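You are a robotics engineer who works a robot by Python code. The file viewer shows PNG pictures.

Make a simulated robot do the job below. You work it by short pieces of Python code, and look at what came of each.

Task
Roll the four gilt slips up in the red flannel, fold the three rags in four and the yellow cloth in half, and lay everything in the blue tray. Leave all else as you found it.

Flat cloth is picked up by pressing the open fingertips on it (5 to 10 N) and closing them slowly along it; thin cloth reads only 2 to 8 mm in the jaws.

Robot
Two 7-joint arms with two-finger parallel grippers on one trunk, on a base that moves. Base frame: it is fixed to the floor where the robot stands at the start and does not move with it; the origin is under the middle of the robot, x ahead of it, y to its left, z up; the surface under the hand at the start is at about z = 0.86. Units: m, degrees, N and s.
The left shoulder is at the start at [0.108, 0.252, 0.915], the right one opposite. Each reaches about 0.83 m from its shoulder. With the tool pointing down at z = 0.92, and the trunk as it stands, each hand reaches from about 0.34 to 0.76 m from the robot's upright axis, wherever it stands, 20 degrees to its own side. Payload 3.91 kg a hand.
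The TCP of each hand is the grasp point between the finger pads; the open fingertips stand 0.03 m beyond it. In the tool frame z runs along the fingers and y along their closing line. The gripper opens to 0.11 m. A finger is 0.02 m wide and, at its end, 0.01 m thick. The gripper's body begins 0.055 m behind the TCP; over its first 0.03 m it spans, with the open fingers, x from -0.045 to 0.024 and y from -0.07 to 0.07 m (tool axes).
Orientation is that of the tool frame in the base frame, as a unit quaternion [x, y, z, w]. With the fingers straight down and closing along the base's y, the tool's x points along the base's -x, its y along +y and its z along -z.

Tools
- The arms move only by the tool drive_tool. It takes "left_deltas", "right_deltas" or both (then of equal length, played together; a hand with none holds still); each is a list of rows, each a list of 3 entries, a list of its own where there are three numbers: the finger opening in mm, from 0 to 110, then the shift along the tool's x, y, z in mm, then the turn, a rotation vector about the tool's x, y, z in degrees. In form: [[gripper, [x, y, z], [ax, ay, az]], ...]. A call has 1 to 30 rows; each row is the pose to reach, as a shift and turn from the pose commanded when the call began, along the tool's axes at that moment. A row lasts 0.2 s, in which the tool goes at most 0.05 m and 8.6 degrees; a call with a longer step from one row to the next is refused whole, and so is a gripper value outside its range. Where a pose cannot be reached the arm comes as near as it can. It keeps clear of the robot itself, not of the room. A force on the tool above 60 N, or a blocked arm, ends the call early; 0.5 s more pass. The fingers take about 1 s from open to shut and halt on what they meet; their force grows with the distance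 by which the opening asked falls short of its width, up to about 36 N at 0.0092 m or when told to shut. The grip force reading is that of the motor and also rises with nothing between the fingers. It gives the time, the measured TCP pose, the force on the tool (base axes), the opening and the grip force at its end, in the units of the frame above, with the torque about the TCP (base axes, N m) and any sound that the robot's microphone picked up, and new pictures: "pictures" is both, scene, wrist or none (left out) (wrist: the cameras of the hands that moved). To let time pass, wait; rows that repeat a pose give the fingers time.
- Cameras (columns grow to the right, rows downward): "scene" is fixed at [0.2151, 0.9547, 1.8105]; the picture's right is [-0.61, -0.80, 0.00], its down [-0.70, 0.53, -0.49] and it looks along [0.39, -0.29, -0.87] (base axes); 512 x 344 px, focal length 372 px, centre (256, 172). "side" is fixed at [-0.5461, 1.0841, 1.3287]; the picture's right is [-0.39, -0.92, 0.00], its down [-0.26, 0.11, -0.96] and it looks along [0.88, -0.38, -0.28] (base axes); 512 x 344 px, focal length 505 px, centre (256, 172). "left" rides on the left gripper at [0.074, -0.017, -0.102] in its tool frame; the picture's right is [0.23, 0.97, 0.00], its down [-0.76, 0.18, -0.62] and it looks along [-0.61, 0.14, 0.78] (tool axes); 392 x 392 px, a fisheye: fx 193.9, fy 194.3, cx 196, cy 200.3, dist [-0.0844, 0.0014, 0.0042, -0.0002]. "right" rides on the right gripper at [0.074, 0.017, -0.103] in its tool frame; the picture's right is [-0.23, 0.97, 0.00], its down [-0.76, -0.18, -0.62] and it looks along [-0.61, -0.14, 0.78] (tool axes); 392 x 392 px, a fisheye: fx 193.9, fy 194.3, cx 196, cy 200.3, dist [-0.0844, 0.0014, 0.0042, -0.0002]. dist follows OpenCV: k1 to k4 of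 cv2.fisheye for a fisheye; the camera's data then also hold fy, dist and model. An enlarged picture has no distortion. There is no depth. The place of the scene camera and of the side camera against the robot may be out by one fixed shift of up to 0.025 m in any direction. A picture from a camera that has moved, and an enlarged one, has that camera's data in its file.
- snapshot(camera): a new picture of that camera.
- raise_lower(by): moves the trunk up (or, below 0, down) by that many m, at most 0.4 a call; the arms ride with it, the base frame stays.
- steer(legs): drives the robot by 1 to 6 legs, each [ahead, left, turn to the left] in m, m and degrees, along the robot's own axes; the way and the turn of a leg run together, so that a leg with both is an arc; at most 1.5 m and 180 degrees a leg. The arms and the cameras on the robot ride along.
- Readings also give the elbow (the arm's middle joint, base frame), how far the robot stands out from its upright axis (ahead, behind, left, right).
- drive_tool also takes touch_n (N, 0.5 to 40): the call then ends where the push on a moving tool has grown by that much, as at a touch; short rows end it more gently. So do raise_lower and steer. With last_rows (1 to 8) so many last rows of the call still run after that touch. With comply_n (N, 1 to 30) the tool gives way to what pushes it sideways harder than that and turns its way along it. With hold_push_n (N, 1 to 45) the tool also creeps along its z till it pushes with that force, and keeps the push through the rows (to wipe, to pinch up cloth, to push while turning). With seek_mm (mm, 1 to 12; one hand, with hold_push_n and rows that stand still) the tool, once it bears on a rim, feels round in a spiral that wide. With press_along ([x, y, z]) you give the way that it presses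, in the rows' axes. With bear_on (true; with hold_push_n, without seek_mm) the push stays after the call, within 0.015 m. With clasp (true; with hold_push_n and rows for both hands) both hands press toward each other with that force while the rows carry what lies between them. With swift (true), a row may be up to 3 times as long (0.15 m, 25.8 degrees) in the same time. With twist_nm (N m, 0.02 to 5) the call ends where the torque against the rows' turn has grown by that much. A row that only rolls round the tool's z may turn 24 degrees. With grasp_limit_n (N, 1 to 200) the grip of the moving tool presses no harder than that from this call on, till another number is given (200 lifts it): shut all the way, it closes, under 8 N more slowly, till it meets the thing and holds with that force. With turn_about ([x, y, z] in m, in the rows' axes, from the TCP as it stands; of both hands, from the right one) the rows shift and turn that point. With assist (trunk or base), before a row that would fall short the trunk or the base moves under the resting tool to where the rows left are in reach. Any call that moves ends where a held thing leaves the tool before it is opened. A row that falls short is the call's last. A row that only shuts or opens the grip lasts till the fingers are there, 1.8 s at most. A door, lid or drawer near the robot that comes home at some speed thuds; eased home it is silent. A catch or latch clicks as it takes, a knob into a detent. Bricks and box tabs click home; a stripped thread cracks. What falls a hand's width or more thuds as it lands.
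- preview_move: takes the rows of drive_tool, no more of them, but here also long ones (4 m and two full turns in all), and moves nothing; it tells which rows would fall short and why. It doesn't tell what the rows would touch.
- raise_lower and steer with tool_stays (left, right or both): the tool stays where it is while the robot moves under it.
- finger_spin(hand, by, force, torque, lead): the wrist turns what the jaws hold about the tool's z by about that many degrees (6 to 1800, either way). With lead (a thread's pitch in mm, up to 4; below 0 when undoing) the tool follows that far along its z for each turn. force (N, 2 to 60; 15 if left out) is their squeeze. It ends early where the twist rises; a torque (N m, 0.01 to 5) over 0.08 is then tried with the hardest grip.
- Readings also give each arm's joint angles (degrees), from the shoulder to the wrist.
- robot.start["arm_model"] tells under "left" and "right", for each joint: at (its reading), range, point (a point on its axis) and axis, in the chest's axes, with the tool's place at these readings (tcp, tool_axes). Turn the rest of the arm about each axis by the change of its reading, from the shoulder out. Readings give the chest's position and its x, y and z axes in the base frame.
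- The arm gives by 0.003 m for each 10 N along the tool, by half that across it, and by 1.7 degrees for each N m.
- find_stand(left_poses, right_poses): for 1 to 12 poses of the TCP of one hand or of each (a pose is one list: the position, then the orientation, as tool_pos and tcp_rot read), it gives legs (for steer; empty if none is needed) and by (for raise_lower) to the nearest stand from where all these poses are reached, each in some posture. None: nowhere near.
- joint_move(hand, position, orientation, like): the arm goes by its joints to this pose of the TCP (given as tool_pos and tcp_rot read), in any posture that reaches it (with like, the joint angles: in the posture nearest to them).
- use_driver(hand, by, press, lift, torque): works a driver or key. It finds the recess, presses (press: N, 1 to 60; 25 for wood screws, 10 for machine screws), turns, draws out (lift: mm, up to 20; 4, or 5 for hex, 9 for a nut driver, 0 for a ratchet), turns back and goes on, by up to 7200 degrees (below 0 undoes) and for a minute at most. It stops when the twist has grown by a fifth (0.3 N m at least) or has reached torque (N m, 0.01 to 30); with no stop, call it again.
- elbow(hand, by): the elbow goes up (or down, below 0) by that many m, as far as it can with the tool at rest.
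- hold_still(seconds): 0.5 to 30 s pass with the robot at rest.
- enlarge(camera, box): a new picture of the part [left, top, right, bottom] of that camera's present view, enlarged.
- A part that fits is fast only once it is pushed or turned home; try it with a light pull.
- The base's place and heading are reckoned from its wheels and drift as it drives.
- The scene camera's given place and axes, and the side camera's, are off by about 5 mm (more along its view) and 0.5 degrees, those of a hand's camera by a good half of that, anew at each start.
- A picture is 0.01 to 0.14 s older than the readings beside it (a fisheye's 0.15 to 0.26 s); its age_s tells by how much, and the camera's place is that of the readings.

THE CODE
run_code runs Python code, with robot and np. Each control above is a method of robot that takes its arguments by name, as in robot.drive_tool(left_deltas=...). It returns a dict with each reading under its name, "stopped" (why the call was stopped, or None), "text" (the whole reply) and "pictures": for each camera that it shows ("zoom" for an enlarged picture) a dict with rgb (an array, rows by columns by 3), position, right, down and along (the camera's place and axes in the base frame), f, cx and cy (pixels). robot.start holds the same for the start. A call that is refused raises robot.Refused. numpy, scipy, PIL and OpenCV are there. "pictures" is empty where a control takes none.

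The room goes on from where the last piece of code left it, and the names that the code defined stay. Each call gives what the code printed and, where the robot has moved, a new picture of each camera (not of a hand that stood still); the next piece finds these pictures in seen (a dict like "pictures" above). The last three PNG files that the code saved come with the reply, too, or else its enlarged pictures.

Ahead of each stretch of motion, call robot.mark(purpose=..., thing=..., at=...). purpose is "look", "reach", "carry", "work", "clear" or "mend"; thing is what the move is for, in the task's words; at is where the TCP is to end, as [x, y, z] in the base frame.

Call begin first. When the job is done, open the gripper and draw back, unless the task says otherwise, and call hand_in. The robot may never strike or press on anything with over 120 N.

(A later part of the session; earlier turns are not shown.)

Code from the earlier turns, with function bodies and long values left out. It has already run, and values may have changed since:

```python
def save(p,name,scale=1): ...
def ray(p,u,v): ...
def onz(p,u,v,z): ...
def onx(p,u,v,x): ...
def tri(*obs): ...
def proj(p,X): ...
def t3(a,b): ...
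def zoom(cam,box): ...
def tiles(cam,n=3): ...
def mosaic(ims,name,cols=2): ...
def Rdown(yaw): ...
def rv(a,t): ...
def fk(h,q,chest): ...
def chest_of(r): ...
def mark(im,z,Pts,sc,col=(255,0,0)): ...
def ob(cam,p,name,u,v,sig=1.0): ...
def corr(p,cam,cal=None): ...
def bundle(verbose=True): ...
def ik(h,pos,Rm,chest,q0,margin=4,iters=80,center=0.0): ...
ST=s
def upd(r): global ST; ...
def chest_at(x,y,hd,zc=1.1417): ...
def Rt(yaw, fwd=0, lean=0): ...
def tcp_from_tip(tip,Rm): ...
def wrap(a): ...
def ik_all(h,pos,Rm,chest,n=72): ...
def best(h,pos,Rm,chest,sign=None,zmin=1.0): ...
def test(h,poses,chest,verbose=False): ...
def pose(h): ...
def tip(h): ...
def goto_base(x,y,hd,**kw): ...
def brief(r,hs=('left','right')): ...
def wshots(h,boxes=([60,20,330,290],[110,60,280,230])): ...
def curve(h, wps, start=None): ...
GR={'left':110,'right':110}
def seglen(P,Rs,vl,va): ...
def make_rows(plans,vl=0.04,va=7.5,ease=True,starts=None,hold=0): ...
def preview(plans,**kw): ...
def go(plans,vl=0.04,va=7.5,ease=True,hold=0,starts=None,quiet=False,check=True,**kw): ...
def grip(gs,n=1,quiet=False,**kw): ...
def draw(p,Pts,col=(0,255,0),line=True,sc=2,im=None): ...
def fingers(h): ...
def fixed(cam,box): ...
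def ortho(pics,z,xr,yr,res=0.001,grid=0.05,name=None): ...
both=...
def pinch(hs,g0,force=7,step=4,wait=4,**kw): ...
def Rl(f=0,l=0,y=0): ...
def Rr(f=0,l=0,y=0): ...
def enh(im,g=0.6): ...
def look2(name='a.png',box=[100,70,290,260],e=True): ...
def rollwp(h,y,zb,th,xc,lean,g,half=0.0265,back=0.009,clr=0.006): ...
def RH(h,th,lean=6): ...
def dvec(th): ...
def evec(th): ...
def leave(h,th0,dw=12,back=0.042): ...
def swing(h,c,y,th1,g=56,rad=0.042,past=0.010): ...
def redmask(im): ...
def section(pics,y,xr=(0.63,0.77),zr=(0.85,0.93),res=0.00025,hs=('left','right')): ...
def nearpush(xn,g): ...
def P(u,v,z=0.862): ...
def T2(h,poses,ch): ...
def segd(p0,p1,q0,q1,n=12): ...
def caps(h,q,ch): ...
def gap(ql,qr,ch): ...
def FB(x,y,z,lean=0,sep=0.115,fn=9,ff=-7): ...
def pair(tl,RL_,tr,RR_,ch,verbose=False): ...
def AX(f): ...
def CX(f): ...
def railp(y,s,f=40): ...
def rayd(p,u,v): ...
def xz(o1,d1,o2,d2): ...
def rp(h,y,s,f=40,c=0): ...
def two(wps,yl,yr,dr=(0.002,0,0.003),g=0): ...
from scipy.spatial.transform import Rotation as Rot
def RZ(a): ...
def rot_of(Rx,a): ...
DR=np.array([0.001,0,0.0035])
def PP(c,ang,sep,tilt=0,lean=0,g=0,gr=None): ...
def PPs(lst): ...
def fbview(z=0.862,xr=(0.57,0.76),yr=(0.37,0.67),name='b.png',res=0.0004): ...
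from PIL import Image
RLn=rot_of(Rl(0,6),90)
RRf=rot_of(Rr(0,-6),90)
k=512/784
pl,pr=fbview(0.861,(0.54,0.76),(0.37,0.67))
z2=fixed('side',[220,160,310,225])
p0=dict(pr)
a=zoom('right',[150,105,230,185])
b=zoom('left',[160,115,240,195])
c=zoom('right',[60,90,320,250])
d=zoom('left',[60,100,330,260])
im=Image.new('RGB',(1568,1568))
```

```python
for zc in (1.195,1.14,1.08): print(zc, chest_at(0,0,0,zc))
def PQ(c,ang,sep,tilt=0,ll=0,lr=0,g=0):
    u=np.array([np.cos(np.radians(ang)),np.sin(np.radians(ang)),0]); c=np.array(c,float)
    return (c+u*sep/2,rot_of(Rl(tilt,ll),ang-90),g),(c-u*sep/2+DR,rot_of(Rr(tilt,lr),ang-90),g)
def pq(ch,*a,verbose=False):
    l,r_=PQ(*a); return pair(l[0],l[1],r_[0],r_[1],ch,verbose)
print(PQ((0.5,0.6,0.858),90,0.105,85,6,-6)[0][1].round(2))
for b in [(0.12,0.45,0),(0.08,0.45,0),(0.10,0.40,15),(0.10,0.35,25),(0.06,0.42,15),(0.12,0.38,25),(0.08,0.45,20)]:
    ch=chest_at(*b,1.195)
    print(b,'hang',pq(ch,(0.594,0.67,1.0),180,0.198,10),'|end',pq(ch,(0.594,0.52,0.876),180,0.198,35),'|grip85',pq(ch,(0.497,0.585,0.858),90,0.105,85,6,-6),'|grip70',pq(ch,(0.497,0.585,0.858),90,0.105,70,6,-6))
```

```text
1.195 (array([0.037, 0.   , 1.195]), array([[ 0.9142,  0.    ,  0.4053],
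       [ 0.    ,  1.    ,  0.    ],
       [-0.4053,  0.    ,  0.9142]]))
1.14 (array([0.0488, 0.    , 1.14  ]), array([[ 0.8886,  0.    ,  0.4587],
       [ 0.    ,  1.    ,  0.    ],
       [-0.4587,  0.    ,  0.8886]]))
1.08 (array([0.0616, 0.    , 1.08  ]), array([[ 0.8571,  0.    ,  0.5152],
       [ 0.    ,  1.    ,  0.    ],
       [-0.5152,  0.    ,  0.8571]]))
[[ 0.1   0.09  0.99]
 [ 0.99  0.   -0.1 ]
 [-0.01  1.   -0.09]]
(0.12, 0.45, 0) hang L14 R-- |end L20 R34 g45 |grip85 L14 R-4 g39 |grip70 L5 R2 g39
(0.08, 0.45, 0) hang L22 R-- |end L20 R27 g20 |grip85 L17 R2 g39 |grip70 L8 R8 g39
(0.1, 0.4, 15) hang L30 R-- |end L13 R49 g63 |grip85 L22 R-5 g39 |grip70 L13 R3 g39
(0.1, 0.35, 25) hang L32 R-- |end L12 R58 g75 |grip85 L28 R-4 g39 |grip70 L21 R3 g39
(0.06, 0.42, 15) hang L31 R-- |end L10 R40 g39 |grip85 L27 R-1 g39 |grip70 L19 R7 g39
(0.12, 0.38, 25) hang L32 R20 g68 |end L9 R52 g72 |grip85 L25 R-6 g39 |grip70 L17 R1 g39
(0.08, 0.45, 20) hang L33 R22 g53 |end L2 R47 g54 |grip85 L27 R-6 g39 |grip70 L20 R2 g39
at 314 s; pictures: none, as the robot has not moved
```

```python
for zc in (1.195,1.08):
  for b in [(0.08,0.585,0),(0.0,0.585,0),(-0.08,0.585,0),(-0.15,0.585,0)]:
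    ch=chest_at(*b,zc)
    for tilt,ll in [(85,6),(85,20),(70,6),(60,6)]:
        print(zc,b,tilt,ll,pq(ch,(0.497,0.585,0.858),90,0.105,tilt,ll,-ll,verbose=True).split('] ')[0:2])
```

```text
1.195 (0.08, 0.585, 0) 85 6 ['L3 R3 g39 [  84.   17. -128.  117.  -37. -111.   25.', '[0.41 0.91 1.01']
1.195 (0.08, 0.585, 0) 85 20 ['L23 R22 g114 [  80.   29. -124.  121.  -50.  -90.   22.', '[0.38 0.98 1.01']
1.195 (0.08, 0.585, 0) 70 6 ['L10 R12 g39 [  84.   22. -118.  126.  -23. -104.   20.', '[0.4  0.94 1.01']
1.195 (0.08, 0.585, 0) 60 6 ['L14 R14 g39 [  81.   25. -108.  129.  -13.  -99.   13.', '[0.39 0.95 1.01']
1.195 (0.0, 0.585, 0) 85 6 ['L19 R22 g39 [  83.   22. -117.  109.  -36.  -95.   23.', '[0.32 0.93 1.01']
1.195 (0.0, 0.585, 0) 85 20 ['L32 R31 g114 [  79.   32. -111.  112.  -47.  -74.   23.', '[0.29 0.99 1.01']
1.195 (0.0, 0.585, 0) 70 6 ['L26 R27 g39 [  82.   26. -107.  116.  -20.  -89.   15.', '[0.32 0.96 1.02']
1.195 (0.0, 0.585, 0) 60 6 ['L25 R24 g39 [ 78.  28. -96. 119.  -9. -85.   5.', '[0.3  0.97 1.01']
1.195 (-0.08, 0.585, 0) 85 6 ['L35 R35 g39 [  81.   23. -106.   97.  -36.  -79.   21.', '[0.24 0.94 1.  ']
1.195 (-0.08, 0.585, 0) 85 20 ['L43 R43 g114 [  80.   31. -103.   99.  -45.  -61.   25.', '[0.22 0.98 1.01']
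1.195 (-0.08, 0.585, 0) 70 6 ['L40 R39 g39 [ 79.  26. -95. 104. -18. -74.   8.', '[0.23 0.95 1.01']
1.195 (-0.08, 0.585, 0) 60 6 ['L38 R38 g39 [ 79.  26. -88. 106.  -4. -73.  -1.', '[0.23 0.96 1.01']
1.195 (-0.15, 0.585, 0) 85 6 ['L42 R42 g39 [ 80.  20. -99.  84. -35. -67.  22.', '[0.17 0.92 1.  ']
1.195 (-0.15, 0.585, 0) 85 20 ['L49 R49 g114 [ 79.  27. -96.  86. -45. -49.  27.', '[0.16 0.96 1.01']
1.195 (-0.15, 0.585, 0) 70 6 ['L45 R45 g39 [ 79.  22. -88.  90. -16. -62.   4.', '[0.17 0.93 1.  ']
1.195 (-0.15, 0.585, 0) 60 6 ['L45 R45 g39 [ 87.  22. -92.  91.   2. -63.   1.', '[0.19 0.94 1.04']
1.08 (0.08, 0.585, 0) 85 6 ['L-5 R-5 g39 [ 140.  -27. -149.  138.   34. -121.   88.', '[0.44 0.67 1.14']
1.08 (0.08, 0.585, 0) 85 20 ['L1 R1 g114 [ 113.   19. -136.  142.  -31. -111.   26.', '[0.47 0.93 1.  ']
1.08 (0.08, 0.585, 0) 70 6 ['L0 R0 g39 [ 145.  -13. -139.  143.   32. -107.   76.', '[0.46 0.74 1.18']
1.08 (0.08, 0.585, 0) 60 6 ['L0 R0 g39 [ 154.  -11. -136.  145.   37.  -90.   76.', '[0.44 0.76 1.23']
1.08 (0.0, 0.585, 0) 85 6 ['L4 R4 g39 [ 113.   17. -125.  129.  -17. -110.   27.', '[0.4  0.91 1.01']
1.08 (0.0, 0.585, 0) 85 20 ['L11 R11 g114 [ 111.   30. -124.  133.  -30.  -90.   23.', '[0.37 0.98 1.  ']
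1.08 (0.0, 0.585, 0) 70 6 ['L10 R10 g39 [ 114.   23. -114.  134.    1. -102.   22.', '[0.39 0.94 1.02']
1.08 (0.0, 0.585, 0) 60 6 ['L10 R9 g39 [ 111.   26. -103.  134.   13.  -98.   15.', '[0.38 0.96 1.01']
1.08 (-0.08, 0.585, 0) 85 6 ['L21 R21 g39 [ 111.   23. -116.  118.  -17.  -93.   22.', '[0.31 0.94 1.  ']
1.08 (-0.08, 0.585, 0) 85 20 ['L23 R23 g114 [ 112.   32. -118.  120.  -26.  -74.   24.', '[0.29 0.99 1.01']
1.08 (-0.08, 0.585, 0) 70 6 ['L23 R22 g39 [ 110.   27. -104.  121.    1.  -87.   13.', '[0.3  0.96 1.  ']
1.08 (-0.08, 0.585, 0) 60 6 ['L23 R23 g39 [110.  28. -98. 121.  15. -85.   7.', '[0.3  0.97 1.01']
1.08 (-0.15, 0.585, 0) 85 6 ['L31 R31 g39 [ 113.   22. -115.  105.  -14.  -81.   25.', '[0.24 0.94 1.01']
1.08 (-0.15, 0.585, 0) 85 20 ['L36 R36 g114 [ 110.   31. -111.  107.  -25.  -61.   24.', '[0.22 0.99 1.  ']
1.08 (-0.15, 0.585, 0) 70 6 ['L36 R36 g39 [ 112.   25. -104.  108.    4.  -75.   12.', '[0.24 0.95 1.01']
1.08 (-0.15, 0.585, 0) 60 6 ['L37 R37 g39 [112.  26. -97. 107.  18. -73.   3.', '[0.24 0.96 1.02']
at 314 s; pictures: none, as the robot has not moved
```

```python
for zc in (1.195,):
  for b in [(0.14,0.56,0),(0.12,0.56,0),(0.10,0.56,0),(0.12,0.52,0),(0.12,0.50,10),(0.10,0.48,10),(0.08,0.48,10),(0.12,0.46,15),(0.08,0.45,15),(0.04,0.45,15)]:
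    ch=chest_at(*b,zc)
    print(b,'hang',pq(ch,(0.596,0.635,1.0),180,0.19,12,-4,4),'|end',pq(ch,(0.596,0.49,0.874),180,0.19,25,-4,4),'|grip80',pq(ch,(0.497,0.56,0.858),90,0.105,80,8,-8))
ch=chest_at(0.12,0.52,0,1.195)
print(pq(ch,(0.596,0.635,1.0),180,0.19,12,-4,4,verbose=True)); print(pq(ch,(0.596,0.49,0.874),180,0.19,25,-4,4,verbose=True))
for b in [(0.28,0.58,0),(0.28,0.58,15),(0.28,0.58,25),(0.24,0.58,20)]:
    ch=chest_at(*b,1.195)
    for yc in (0.79,0.875):
        print(b,yc,'top',pq(ch,(0.76,yc,1.12),90,0.105,10,7,-7),'|fold',pq(ch,(0.87,yc,0.99),90,0.105,15,7,-7),'|endB',pq(ch,(0.765,yc,0.885),90,0.105,35,7,-7),'|endF',pq(ch,(0.625,yc,0.885),90,0.105,25,7,-7))
```

```text
(0.14, 0.56, 0) hang L28 R26 g30 |end L8 R46 g17 |grip80 L-7 R-4 g51
(0.12, 0.56, 0) hang L32 R24 g24 |end L8 R42 g8 |grip80 L-1 R0 g51
(0.1, 0.56, 0) hang L32 R21 g16 |end L7 R38 g1 |grip80 L3 R3 g51
(0.12, 0.52, 0) hang L27 R16 g22 |end L14 R45 g15 |grip80 L4 R-1 g51
(0.12, 0.5, 10) hang L31 R29 g36 |end L7 R52 g27 |grip80 L16 R-9 g51
(0.1, 0.48, 10) hang L31 R24 g28 |end L9 R52 g25 |grip80 L19 R-6 g51
(0.08, 0.48, 10) hang L31 R21 g20 |end L8 R48 g19 |grip80 L21 R-3 g51
(0.12, 0.46, 15) hang L31 R30 g39 |end L8 R50 g34 |grip80 L18 R-6 g51
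(0.08, 0.45, 15) hang L31 R24 g26 |end L7 R53 g27 |grip80 L22 R-3 g51
(0.04, 0.45, 15) hang L31 R15 g1 |end L4 R44 g13 |grip80 L28 R0 g51
L27 R16 g22 [ 134.   25. -107.  117.  107.  -87.   87.] [0.47 0.89 1.29] [ 118.   -6.  -91.   55.   97.  -79. -119.] [0.5  0.34 1.21]
L14 R45 g15 [ 111.   -9. -107.   83.   94.  -98.   93.] [0.5  0.69 1.16] [  99.   24.  -86.   80.   88.  -63. -126.] [0.48 0.16 1.11]
(0.28, 0.58, 0) 0.79 top L27 R12 g45 |fold L44 R6 g45 |endB L15 R15 g45 |endF L-5 R12 g45
(0.28, 0.58, 0) 0.875 top L30 R-7 g45 |fold L44 R-- |endB L19 R0 g45 |endF L0 R-1 g32
(0.28, 0.58, 15) 0.79 top L31 R30 g45 |fold L46 R32 g45 |endB L28 R30 g45 |endF L5 R23 g45
(0.28, 0.58, 15) 0.875 top L29 R17 g45 |fold L44 R14 g45 |endB L32 R17 g45 |endF L10 R12 g45
(0.28, 0.58, 25) 0.79 top L32 R29 g45 |fold L28 R40 g45 |endB L38 R32 g45 |endF L14 R22 g45
(0.28, 0.58, 25) 0.875 top L32 R29 g45 |fold L34 R32 g45 |endB L42 R28 g45 |endF L18 R20 g45
(0.24, 0.58, 20) 0.79 top L33 R30 g45 |fold L29 R37 g45 |endB L42 R35 g45 |endF L18 R28 g45
(0.24, 0.58, 20) 0.875 top L32 R23 g45 |fold L34 R19 g45 |endB L46 R24 g45 |endF L21 R20 g45
at 314 s; pictures: none, as the robot has not moved
```

```python
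robot.mark(purpose='mend',thing='green rag',at=[0.57,0.61,0.935])
tl,tr=tip('left'),tip('right')
r=go({'left':[(tl+np.array([0,0,0.001]),RLn,18),(tl+np.array([0.002,0,0.02]),RLn,28),(tl+np.array([0.03,0.01,0.06]),RLn,34)],'right':[(tr+np.array([0,0,0.001]),RRf,18),(tr+np.array([0.002,0,0.02]),RRf,28),(tr+np.array([0.035,-0.01,0.06]),RRf,34)]},vl=0.012,pictures='none',quiet=True)
r=goto_base(0.12,0.52,0)
print(ST['robot x, y, heading'],tip('left'),tip('right'))
plan=PPs([((0.565,0.52,0.93),135,0.16,0,3,34),((0.58,0.52,0.915),95,0.19,0,0,34)])
r=go(plan,vl=0.025,va=7.5,pictures='none')
both(0.864,(0.53,0.75),'b.png',0.0005,(0.50,0.70),(0.34,0.54))
z2=fixed('side',[220,160,310,225]); save(z2,'z2.png',2)
```

```text
[0.1225, 0.5195, 0.2] [0.4956 0.5357 0.9247] [0.6038 0.5182 0.9285]
left tip [0.5714 0.6142 0.9161] w 35.2 gf 0.1 F [0.4, 0.3, 0.6] q [ 99  29 -85 106  80 -92  -9] elb [0.47 0.91 1.13]
right tip [0.5878 0.4255 0.9184] w 32.6 gf 0.1 F [0.1, 0.1, 0.4] q [110  28 -97 102  88 -83 -20] elb [0.48 0.14 1.18]
  | left joints allow a turn about the tool's z of: [160.0, -190.0]
  | right joints allow a turn about the tool's z of: [190.0, -150.0]
at 321 s; pictures: scene, right, left, side, b.png, z2.png
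```

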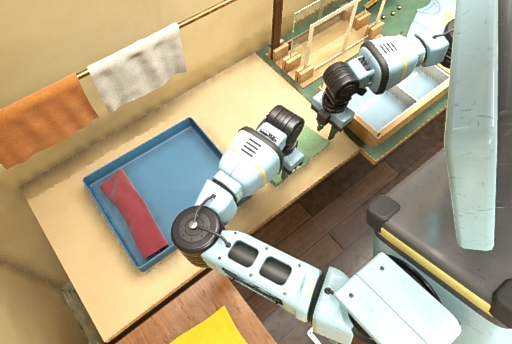

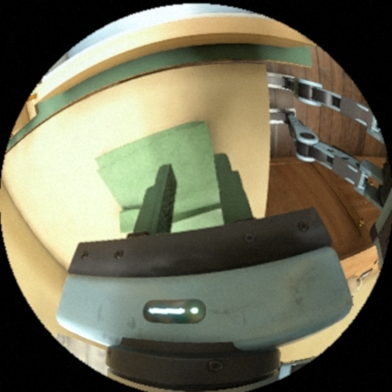

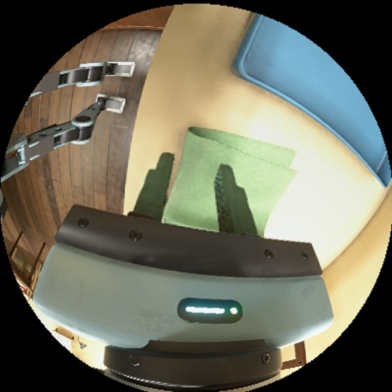

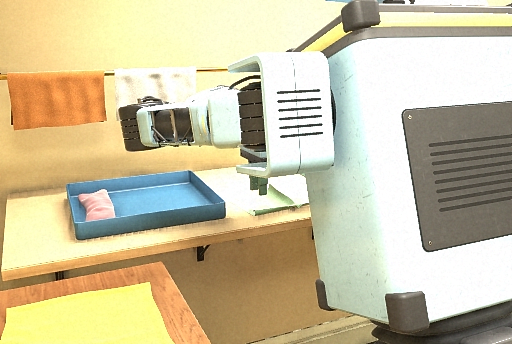

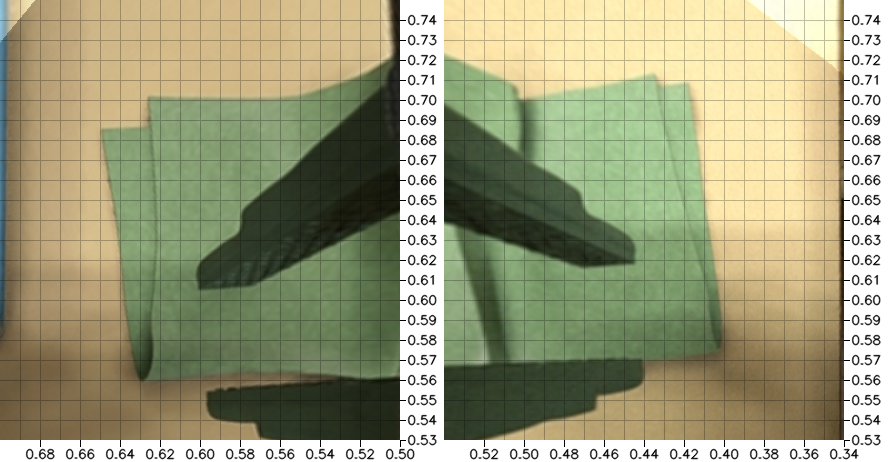

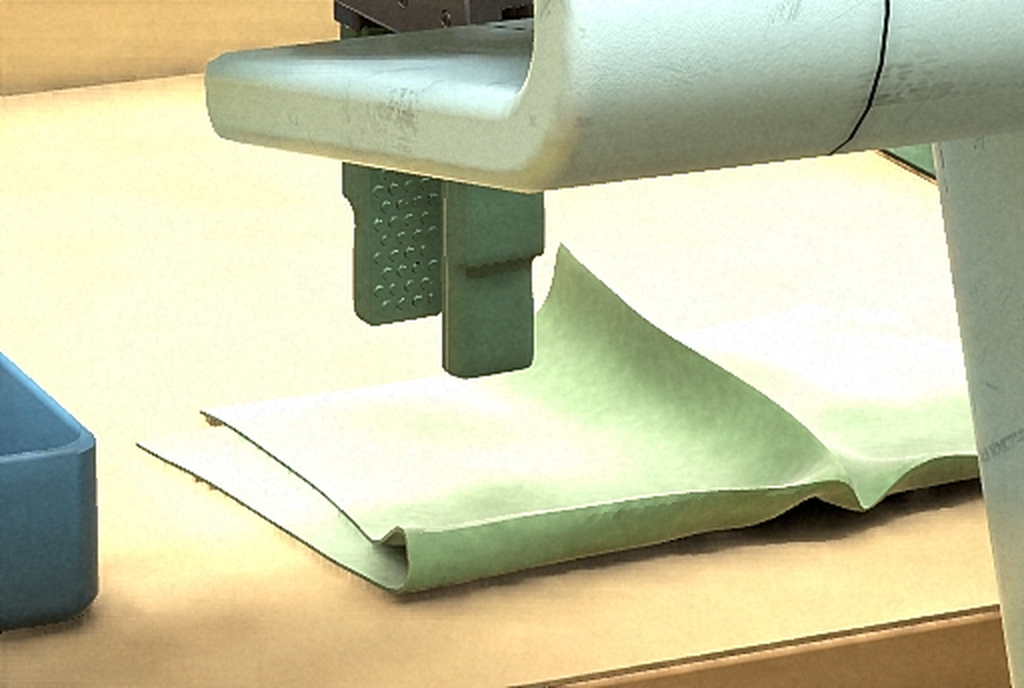

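```python
RLa=rot_of(Rl(0,0),3.5); RRa=rot_of(Rr(0,0),3.5)
r=go({'left':[(np.array([0.5695,0.607,0.860]),RLa,34)],'right':[(np.array([0.5805,0.423,0.864]),RRa,34)]},vl=0.014,pictures='none')
def close2(g0,step=6,hs=('left','right'),**kw):
    rows=[[float(g),[0,0,0],[0,0,0]] for g in list(np.arange(g0-step,0,-step))+[0,0]]
    r=robot.drive_tool(**{h+'_deltas':rows for h in hs},**kw); upd(r)
    for h in hs: GR[h]=0
    brief(r,hs); return r
r=close2(34,8)
look2('a.png',[100,80,290,270],False)
```

```text
left tip [0.5689 0.6075 0.859 ] w 35.2 gf 0.0 F [0.3, 0.6, 1.1] q [ 95  27 -89 103  74 -87 -10] elb [0.47 0.9  1.1 ]
right tip [0.581  0.4233 0.8645] w 32.6 gf 0.1 F [0.2, 0.2, -0.1] q [ 106   27 -101  102   82  -78  -18] elb [0.48 0.14 1.15]
  | left joints allow a turn about the tool's z of: [160.0, -190.0]
  | right joints allow a turn about the tool's z of: [190.0, -150.0]
left tip [0.5689 0.6074 0.8591] w 2.6 gf 9.3 F [0.2, 0.6, 1.0] q [ 95  27 -89 103  74 -87 -10] elb [0.47 0.9  1.1 ]
right tip [0.581  0.4233 0.8645] w 0.0 gf 25.0 F [-0.2, 0.1, -0.1] q [ 106   27 -101  102   82  -78  -18] elb [0.48 0.14 1.15]
  | left joints allow a turn about the tool's z of: [160.0, -190.0]
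  | right joints allow a turn about the tool's z of: [190.0, -150.0]
at 334 s; pictures: scene, right, left, side, a.png
```

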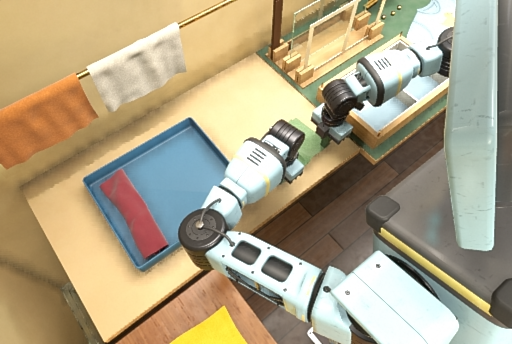

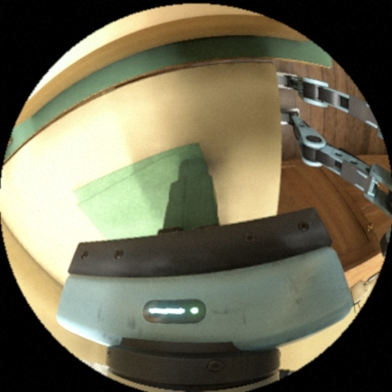

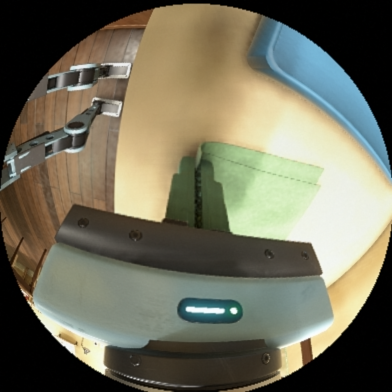

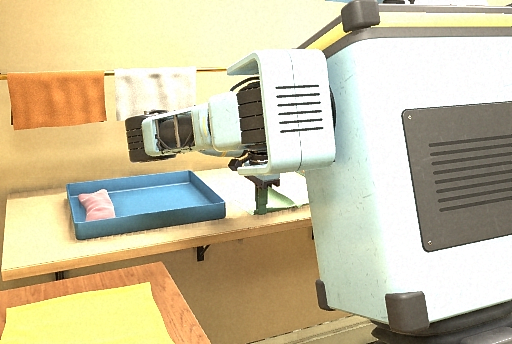

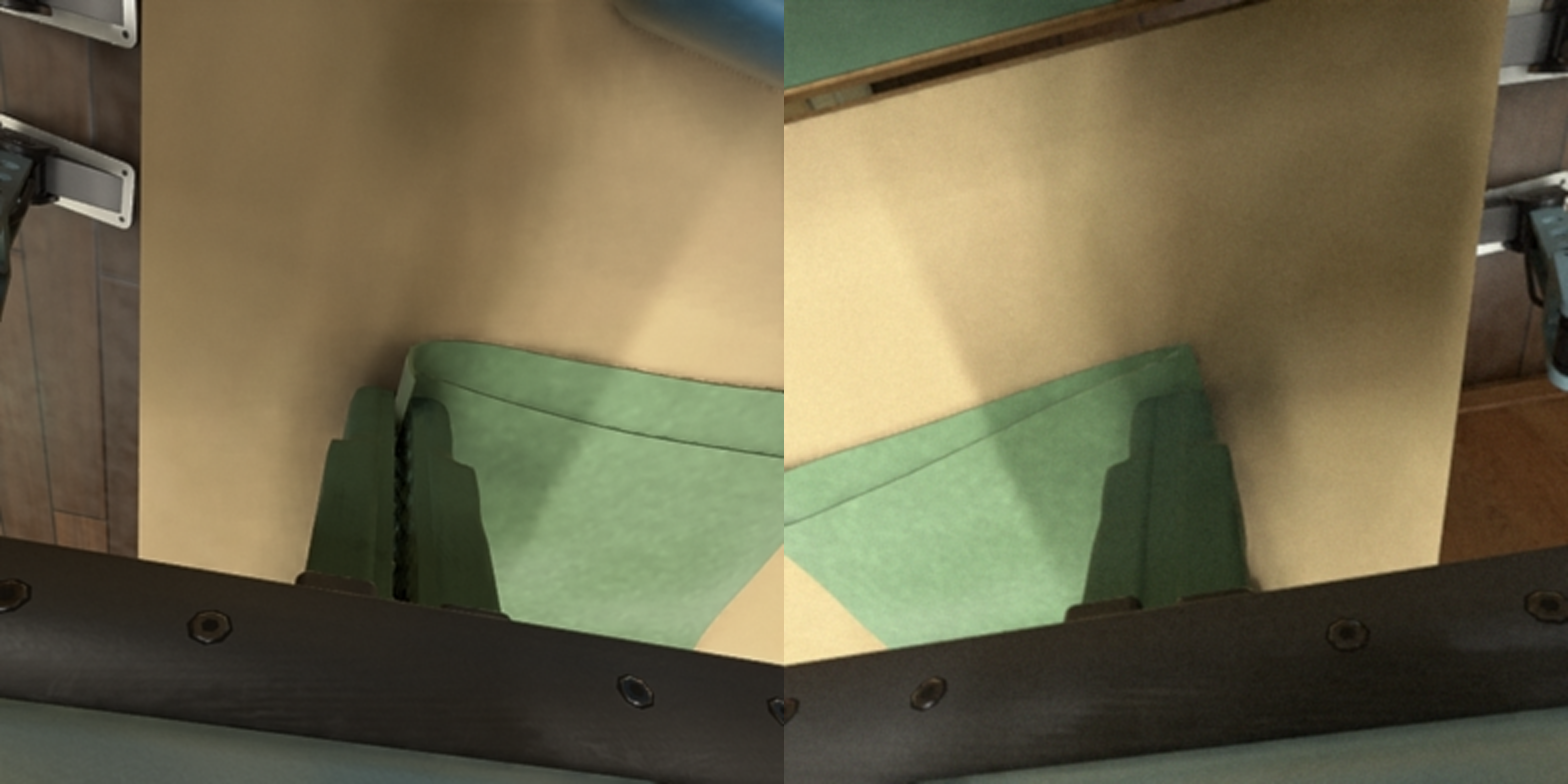

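```python
z2=fixed('side',[245,175,325,225]); save(z2,'z2.png',2)
z1=fixed('scene',[270,110,350,175]); save(z1,'z1.png',2)
c=zoom('right',[150,125,250,235]); save(c,'c.png',2)
```

```text
at 334 s; pictures: z2.png, z1.png, c.png
```

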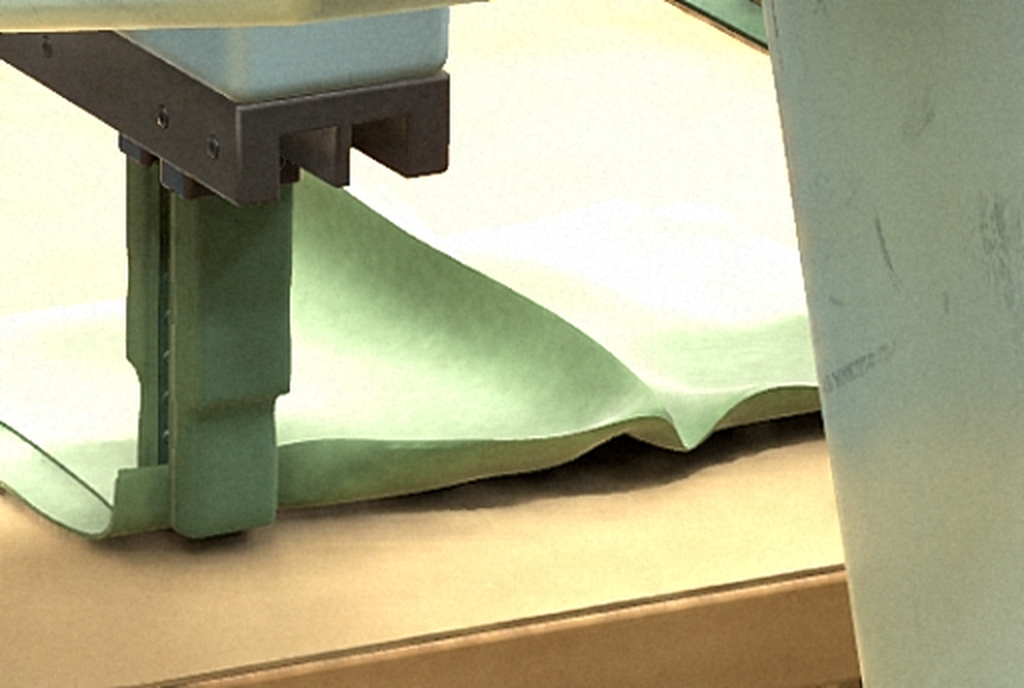

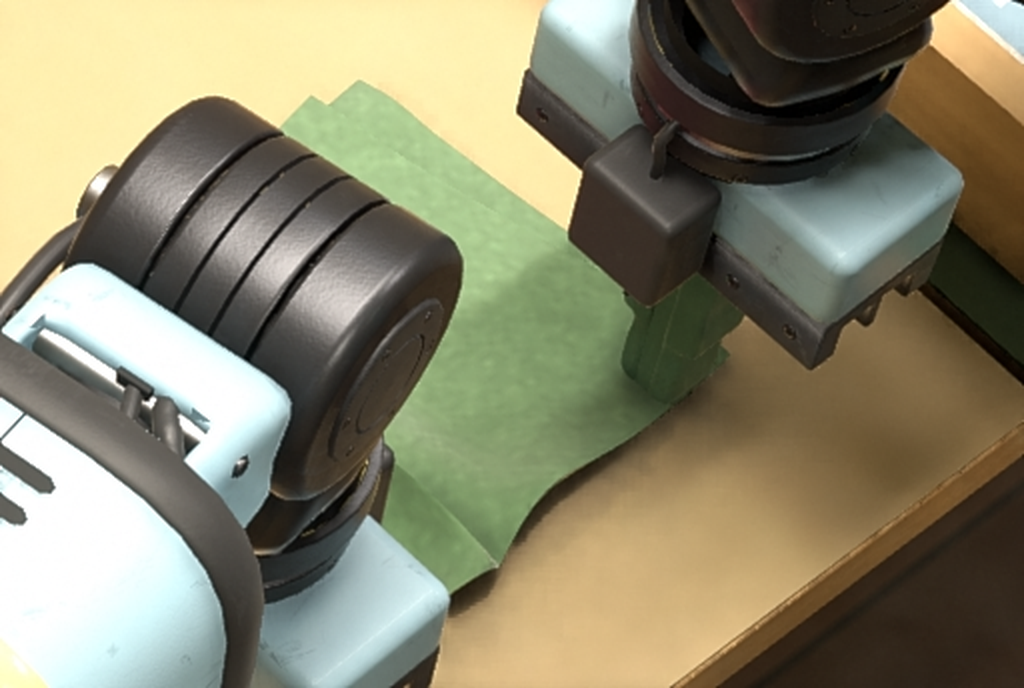

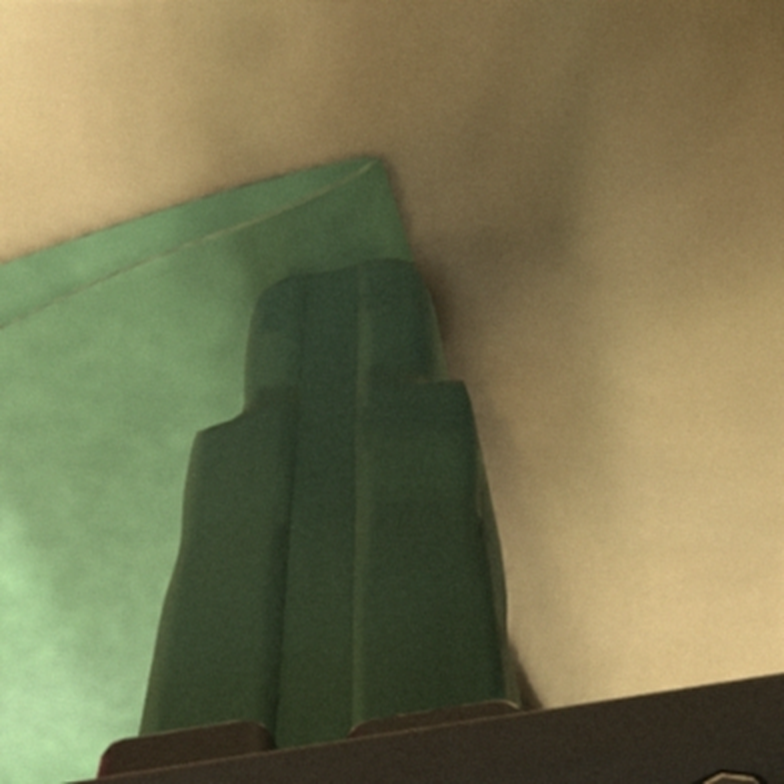

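```python
RRb=rot_of(Rr(4.5,0),3.5)
t=tip('right')
r=go({'right':[(t+np.array([0,0.002,0.007]),RRa,16),(np.array([0.580,0.427,0.871]),RRb,36),(np.array([0.580,0.427,0.866]),RRb,36)]},vl=0.004,pictures='none')
def pushpinch(h,g0,toward,force=6,step=4,wait=3):
    Rm=pose(h)[1]; Rm=Rm if isinstance(Rm,np.ndarray) and Rm.shape==(3,3) else Rot.from_quat(Rm).as_matrix()
    sgn=np.sign(Rm[:,1]@np.array(toward,float))
    rows=[[float(g0),[0,0,0],[0,0,0]]]*wait
    for g in list(np.arange(g0-step,0,-step))+[0,0,0]:
        rows.append([float(g),[0,float(sgn*(g0-g)/2),0],[0,0,0]])
    r=robot.drive_tool(**{h+'_deltas':rows},hold_push_n=force); upd(r); GR[h]=0; brief(r,[h]); return r
r=pushpinch('right',36,[1,0,0])
c=zoom('right',[110,100,270,260]); save(c,'c.png',2)
```

```text
right tip [0.5798 0.4268 0.8663] w 36.3 gf 0.0 F [0.3, 0.3, 0.1] q [ 106   28 -102  106   77  -77  -14] elb [0.48 0.14 1.16]
  | right joints allow a turn about the tool's z of: [190.0, -160.0]
right tip [0.5986 0.4283 0.8623] w 6.7 gf 8.6 F [-1.9, -0.6, 6.1] q [ 105   27 -101  101   77  -76  -17] elb [0.48 0.14 1.15]
  | right joints allow a turn about the tool's z of: [210.0, -150.0]
at 339 s; pictures: scene, right, side, c.png
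```

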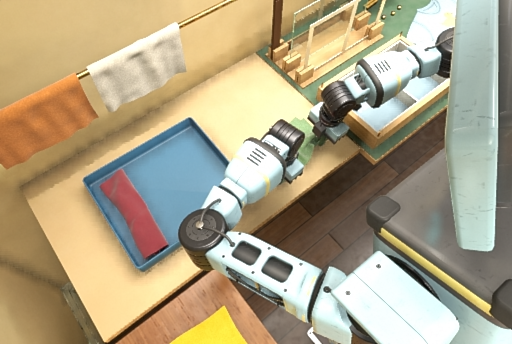

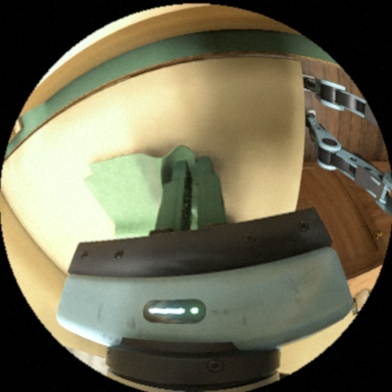

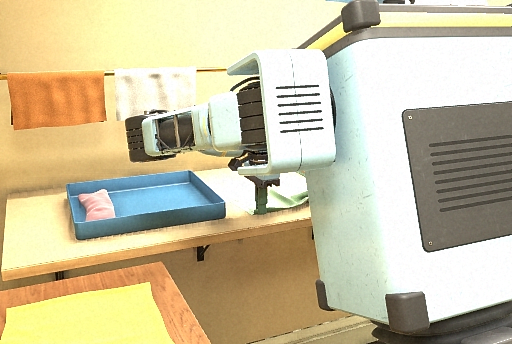

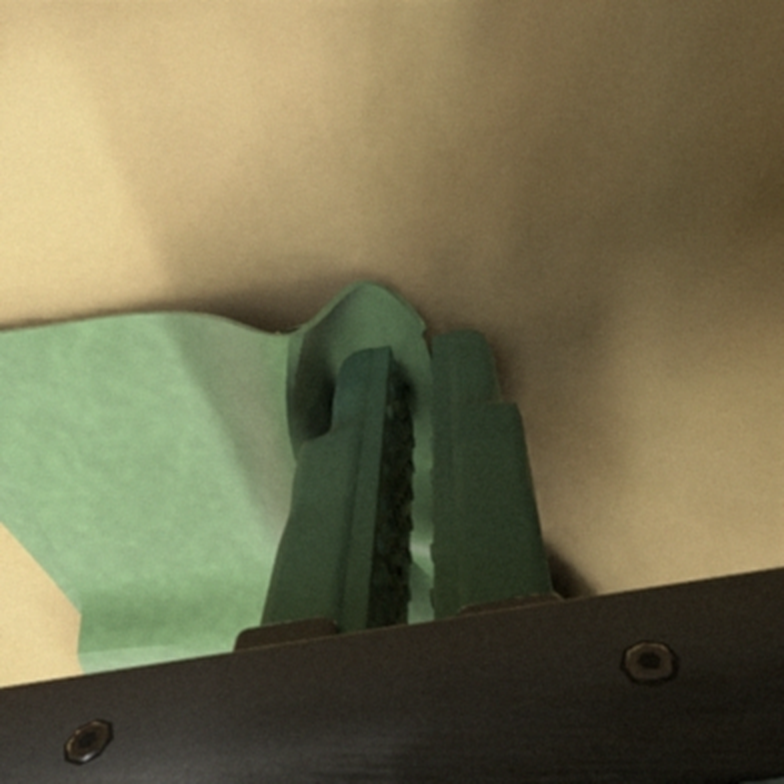

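```python
r=go({'left':[(np.array([0.574,0.610,0.90]),rot_of(Rl(3,0),6),0)],'right':[(np.array([0.596,0.424,0.9035]),rot_of(Rr(3,0),6),0)]},vl=0.008,pictures='none')
look2('a.png',[80,60,310,270],False)
z2=fixed('side',[235,160,325,225]); save(z2,'z2.png',2)
```

```text
left tip [0.5739 0.6103 0.8999] w 2.6 gf 9.9 F [0.5, 0.1, 0.8] q [ 98  28 -87 106  76 -90  -7] elb [0.47 0.9  1.12]
right tip [0.5968 0.4237 0.9014] w 2.2 gf 36.0 F [-0.2, 0.2, -0.1] q [108  28 -98 103  83 -80 -20] elb [0.48 0.14 1.17]
  | left joints allow a turn about the tool's z of: [160.0, -190.0]
  | right joints allow a turn about the tool's z of: [190.0, -150.0]
at 340 s; pictures: scene, right, left, side, a.png, z2.png
```

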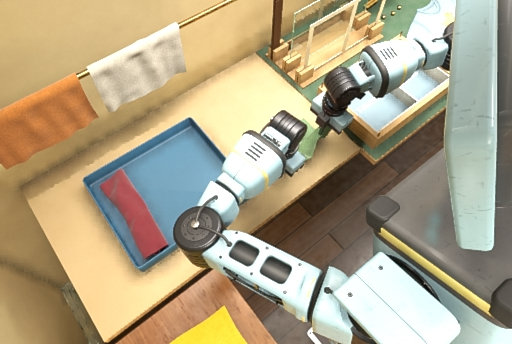

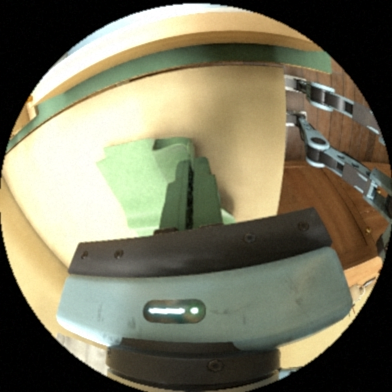

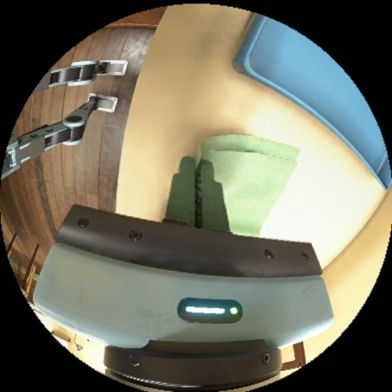

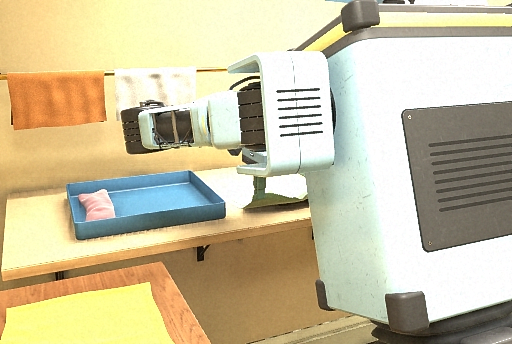

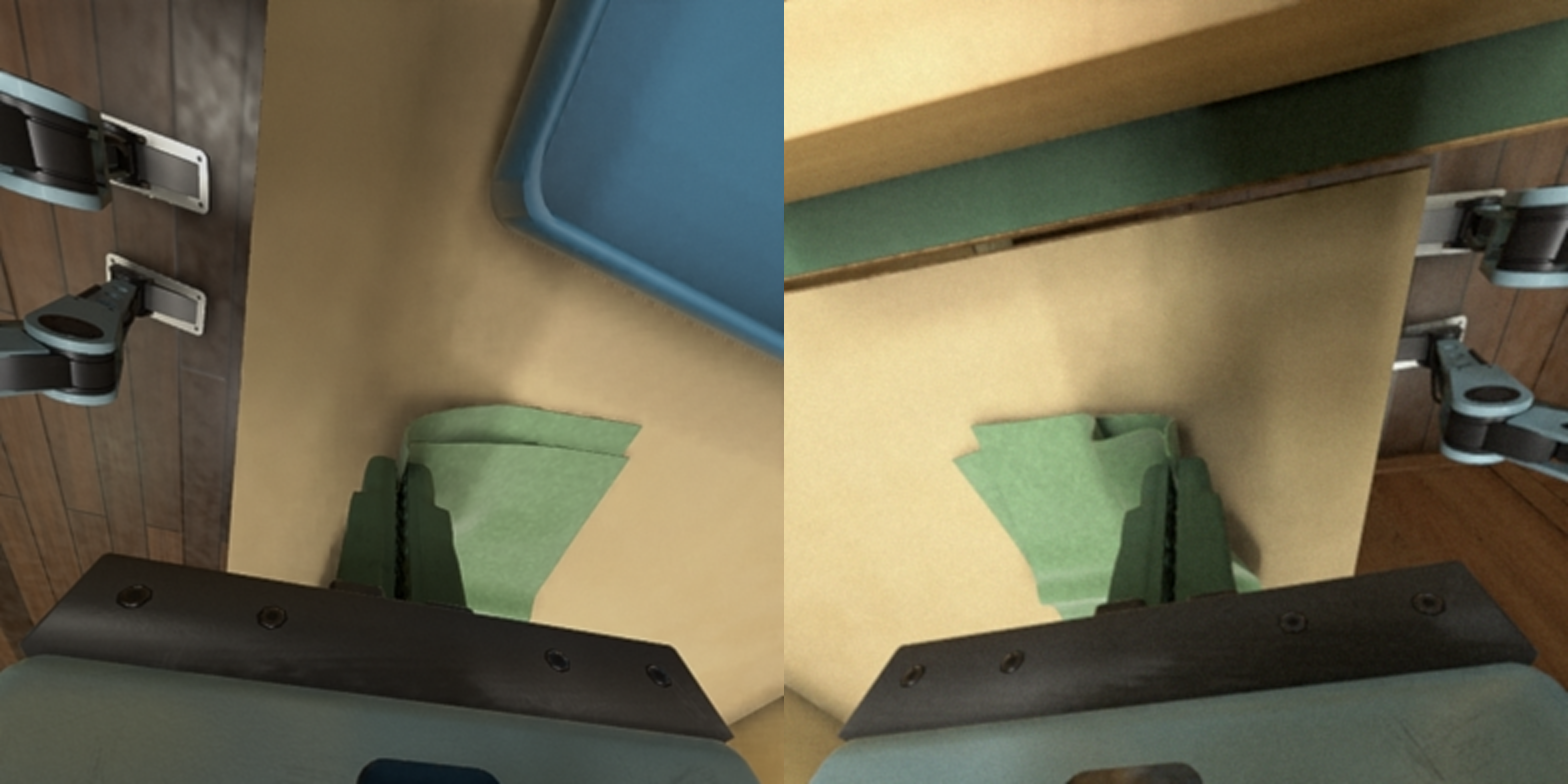

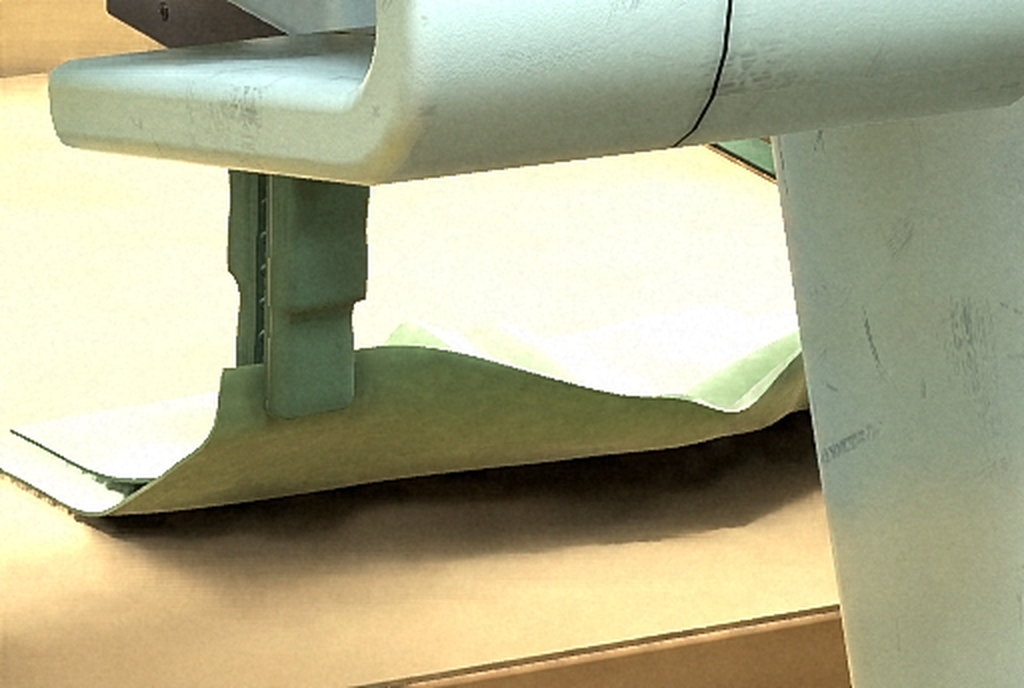

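```python
def PQs(lst):
    W_=[PQ(*a) for a in lst]
    return {'left':[w[0] for w in W_],'right':[w[1] for w in W_]}
plan=PQs([((0.60,0.52,0.96),96,0.191,3,0,0),((0.605,0.53,1.025),105,0.193,3,0,0),((0.602,0.565,1.04),145,0.193,5,0,0),((0.598,0.60,1.035),180,0.193,8,0,0)])
r=go(plan,vl=0.022,va=6.5,pictures='none')
look2('a.png',[80,40,310,270],False)
z2=fixed('side',[205,130,325,225]); save(z2,'z2.png',2)
z1=fixed('scene',[230,80,370,200]); save(z1,'z1.png',2)
```

```text
left tip [0.5014 0.5996 1.0344] w 2.6 gf 8.6 F [0.4, 0.3, 0.3] q [120  24 -88 115 100 -99  92] elb [0.48 0.88 1.24]
right tip [0.6952 0.6012 1.0373] w 1.9 gf 36.1 F [-0.2, -0.2, -0.3] q [ 116   -7  -85   47   95  -90 -125] elb [0.5  0.34 1.22]
  | left joints allow a turn about the tool's z of: [260.0, -80.0]
  | right joints allow a turn about the tool's z of: [300.0, -40.0]
at 346 s; pictures: scene, right, left, side, a.png, z2.png, z1.png
```

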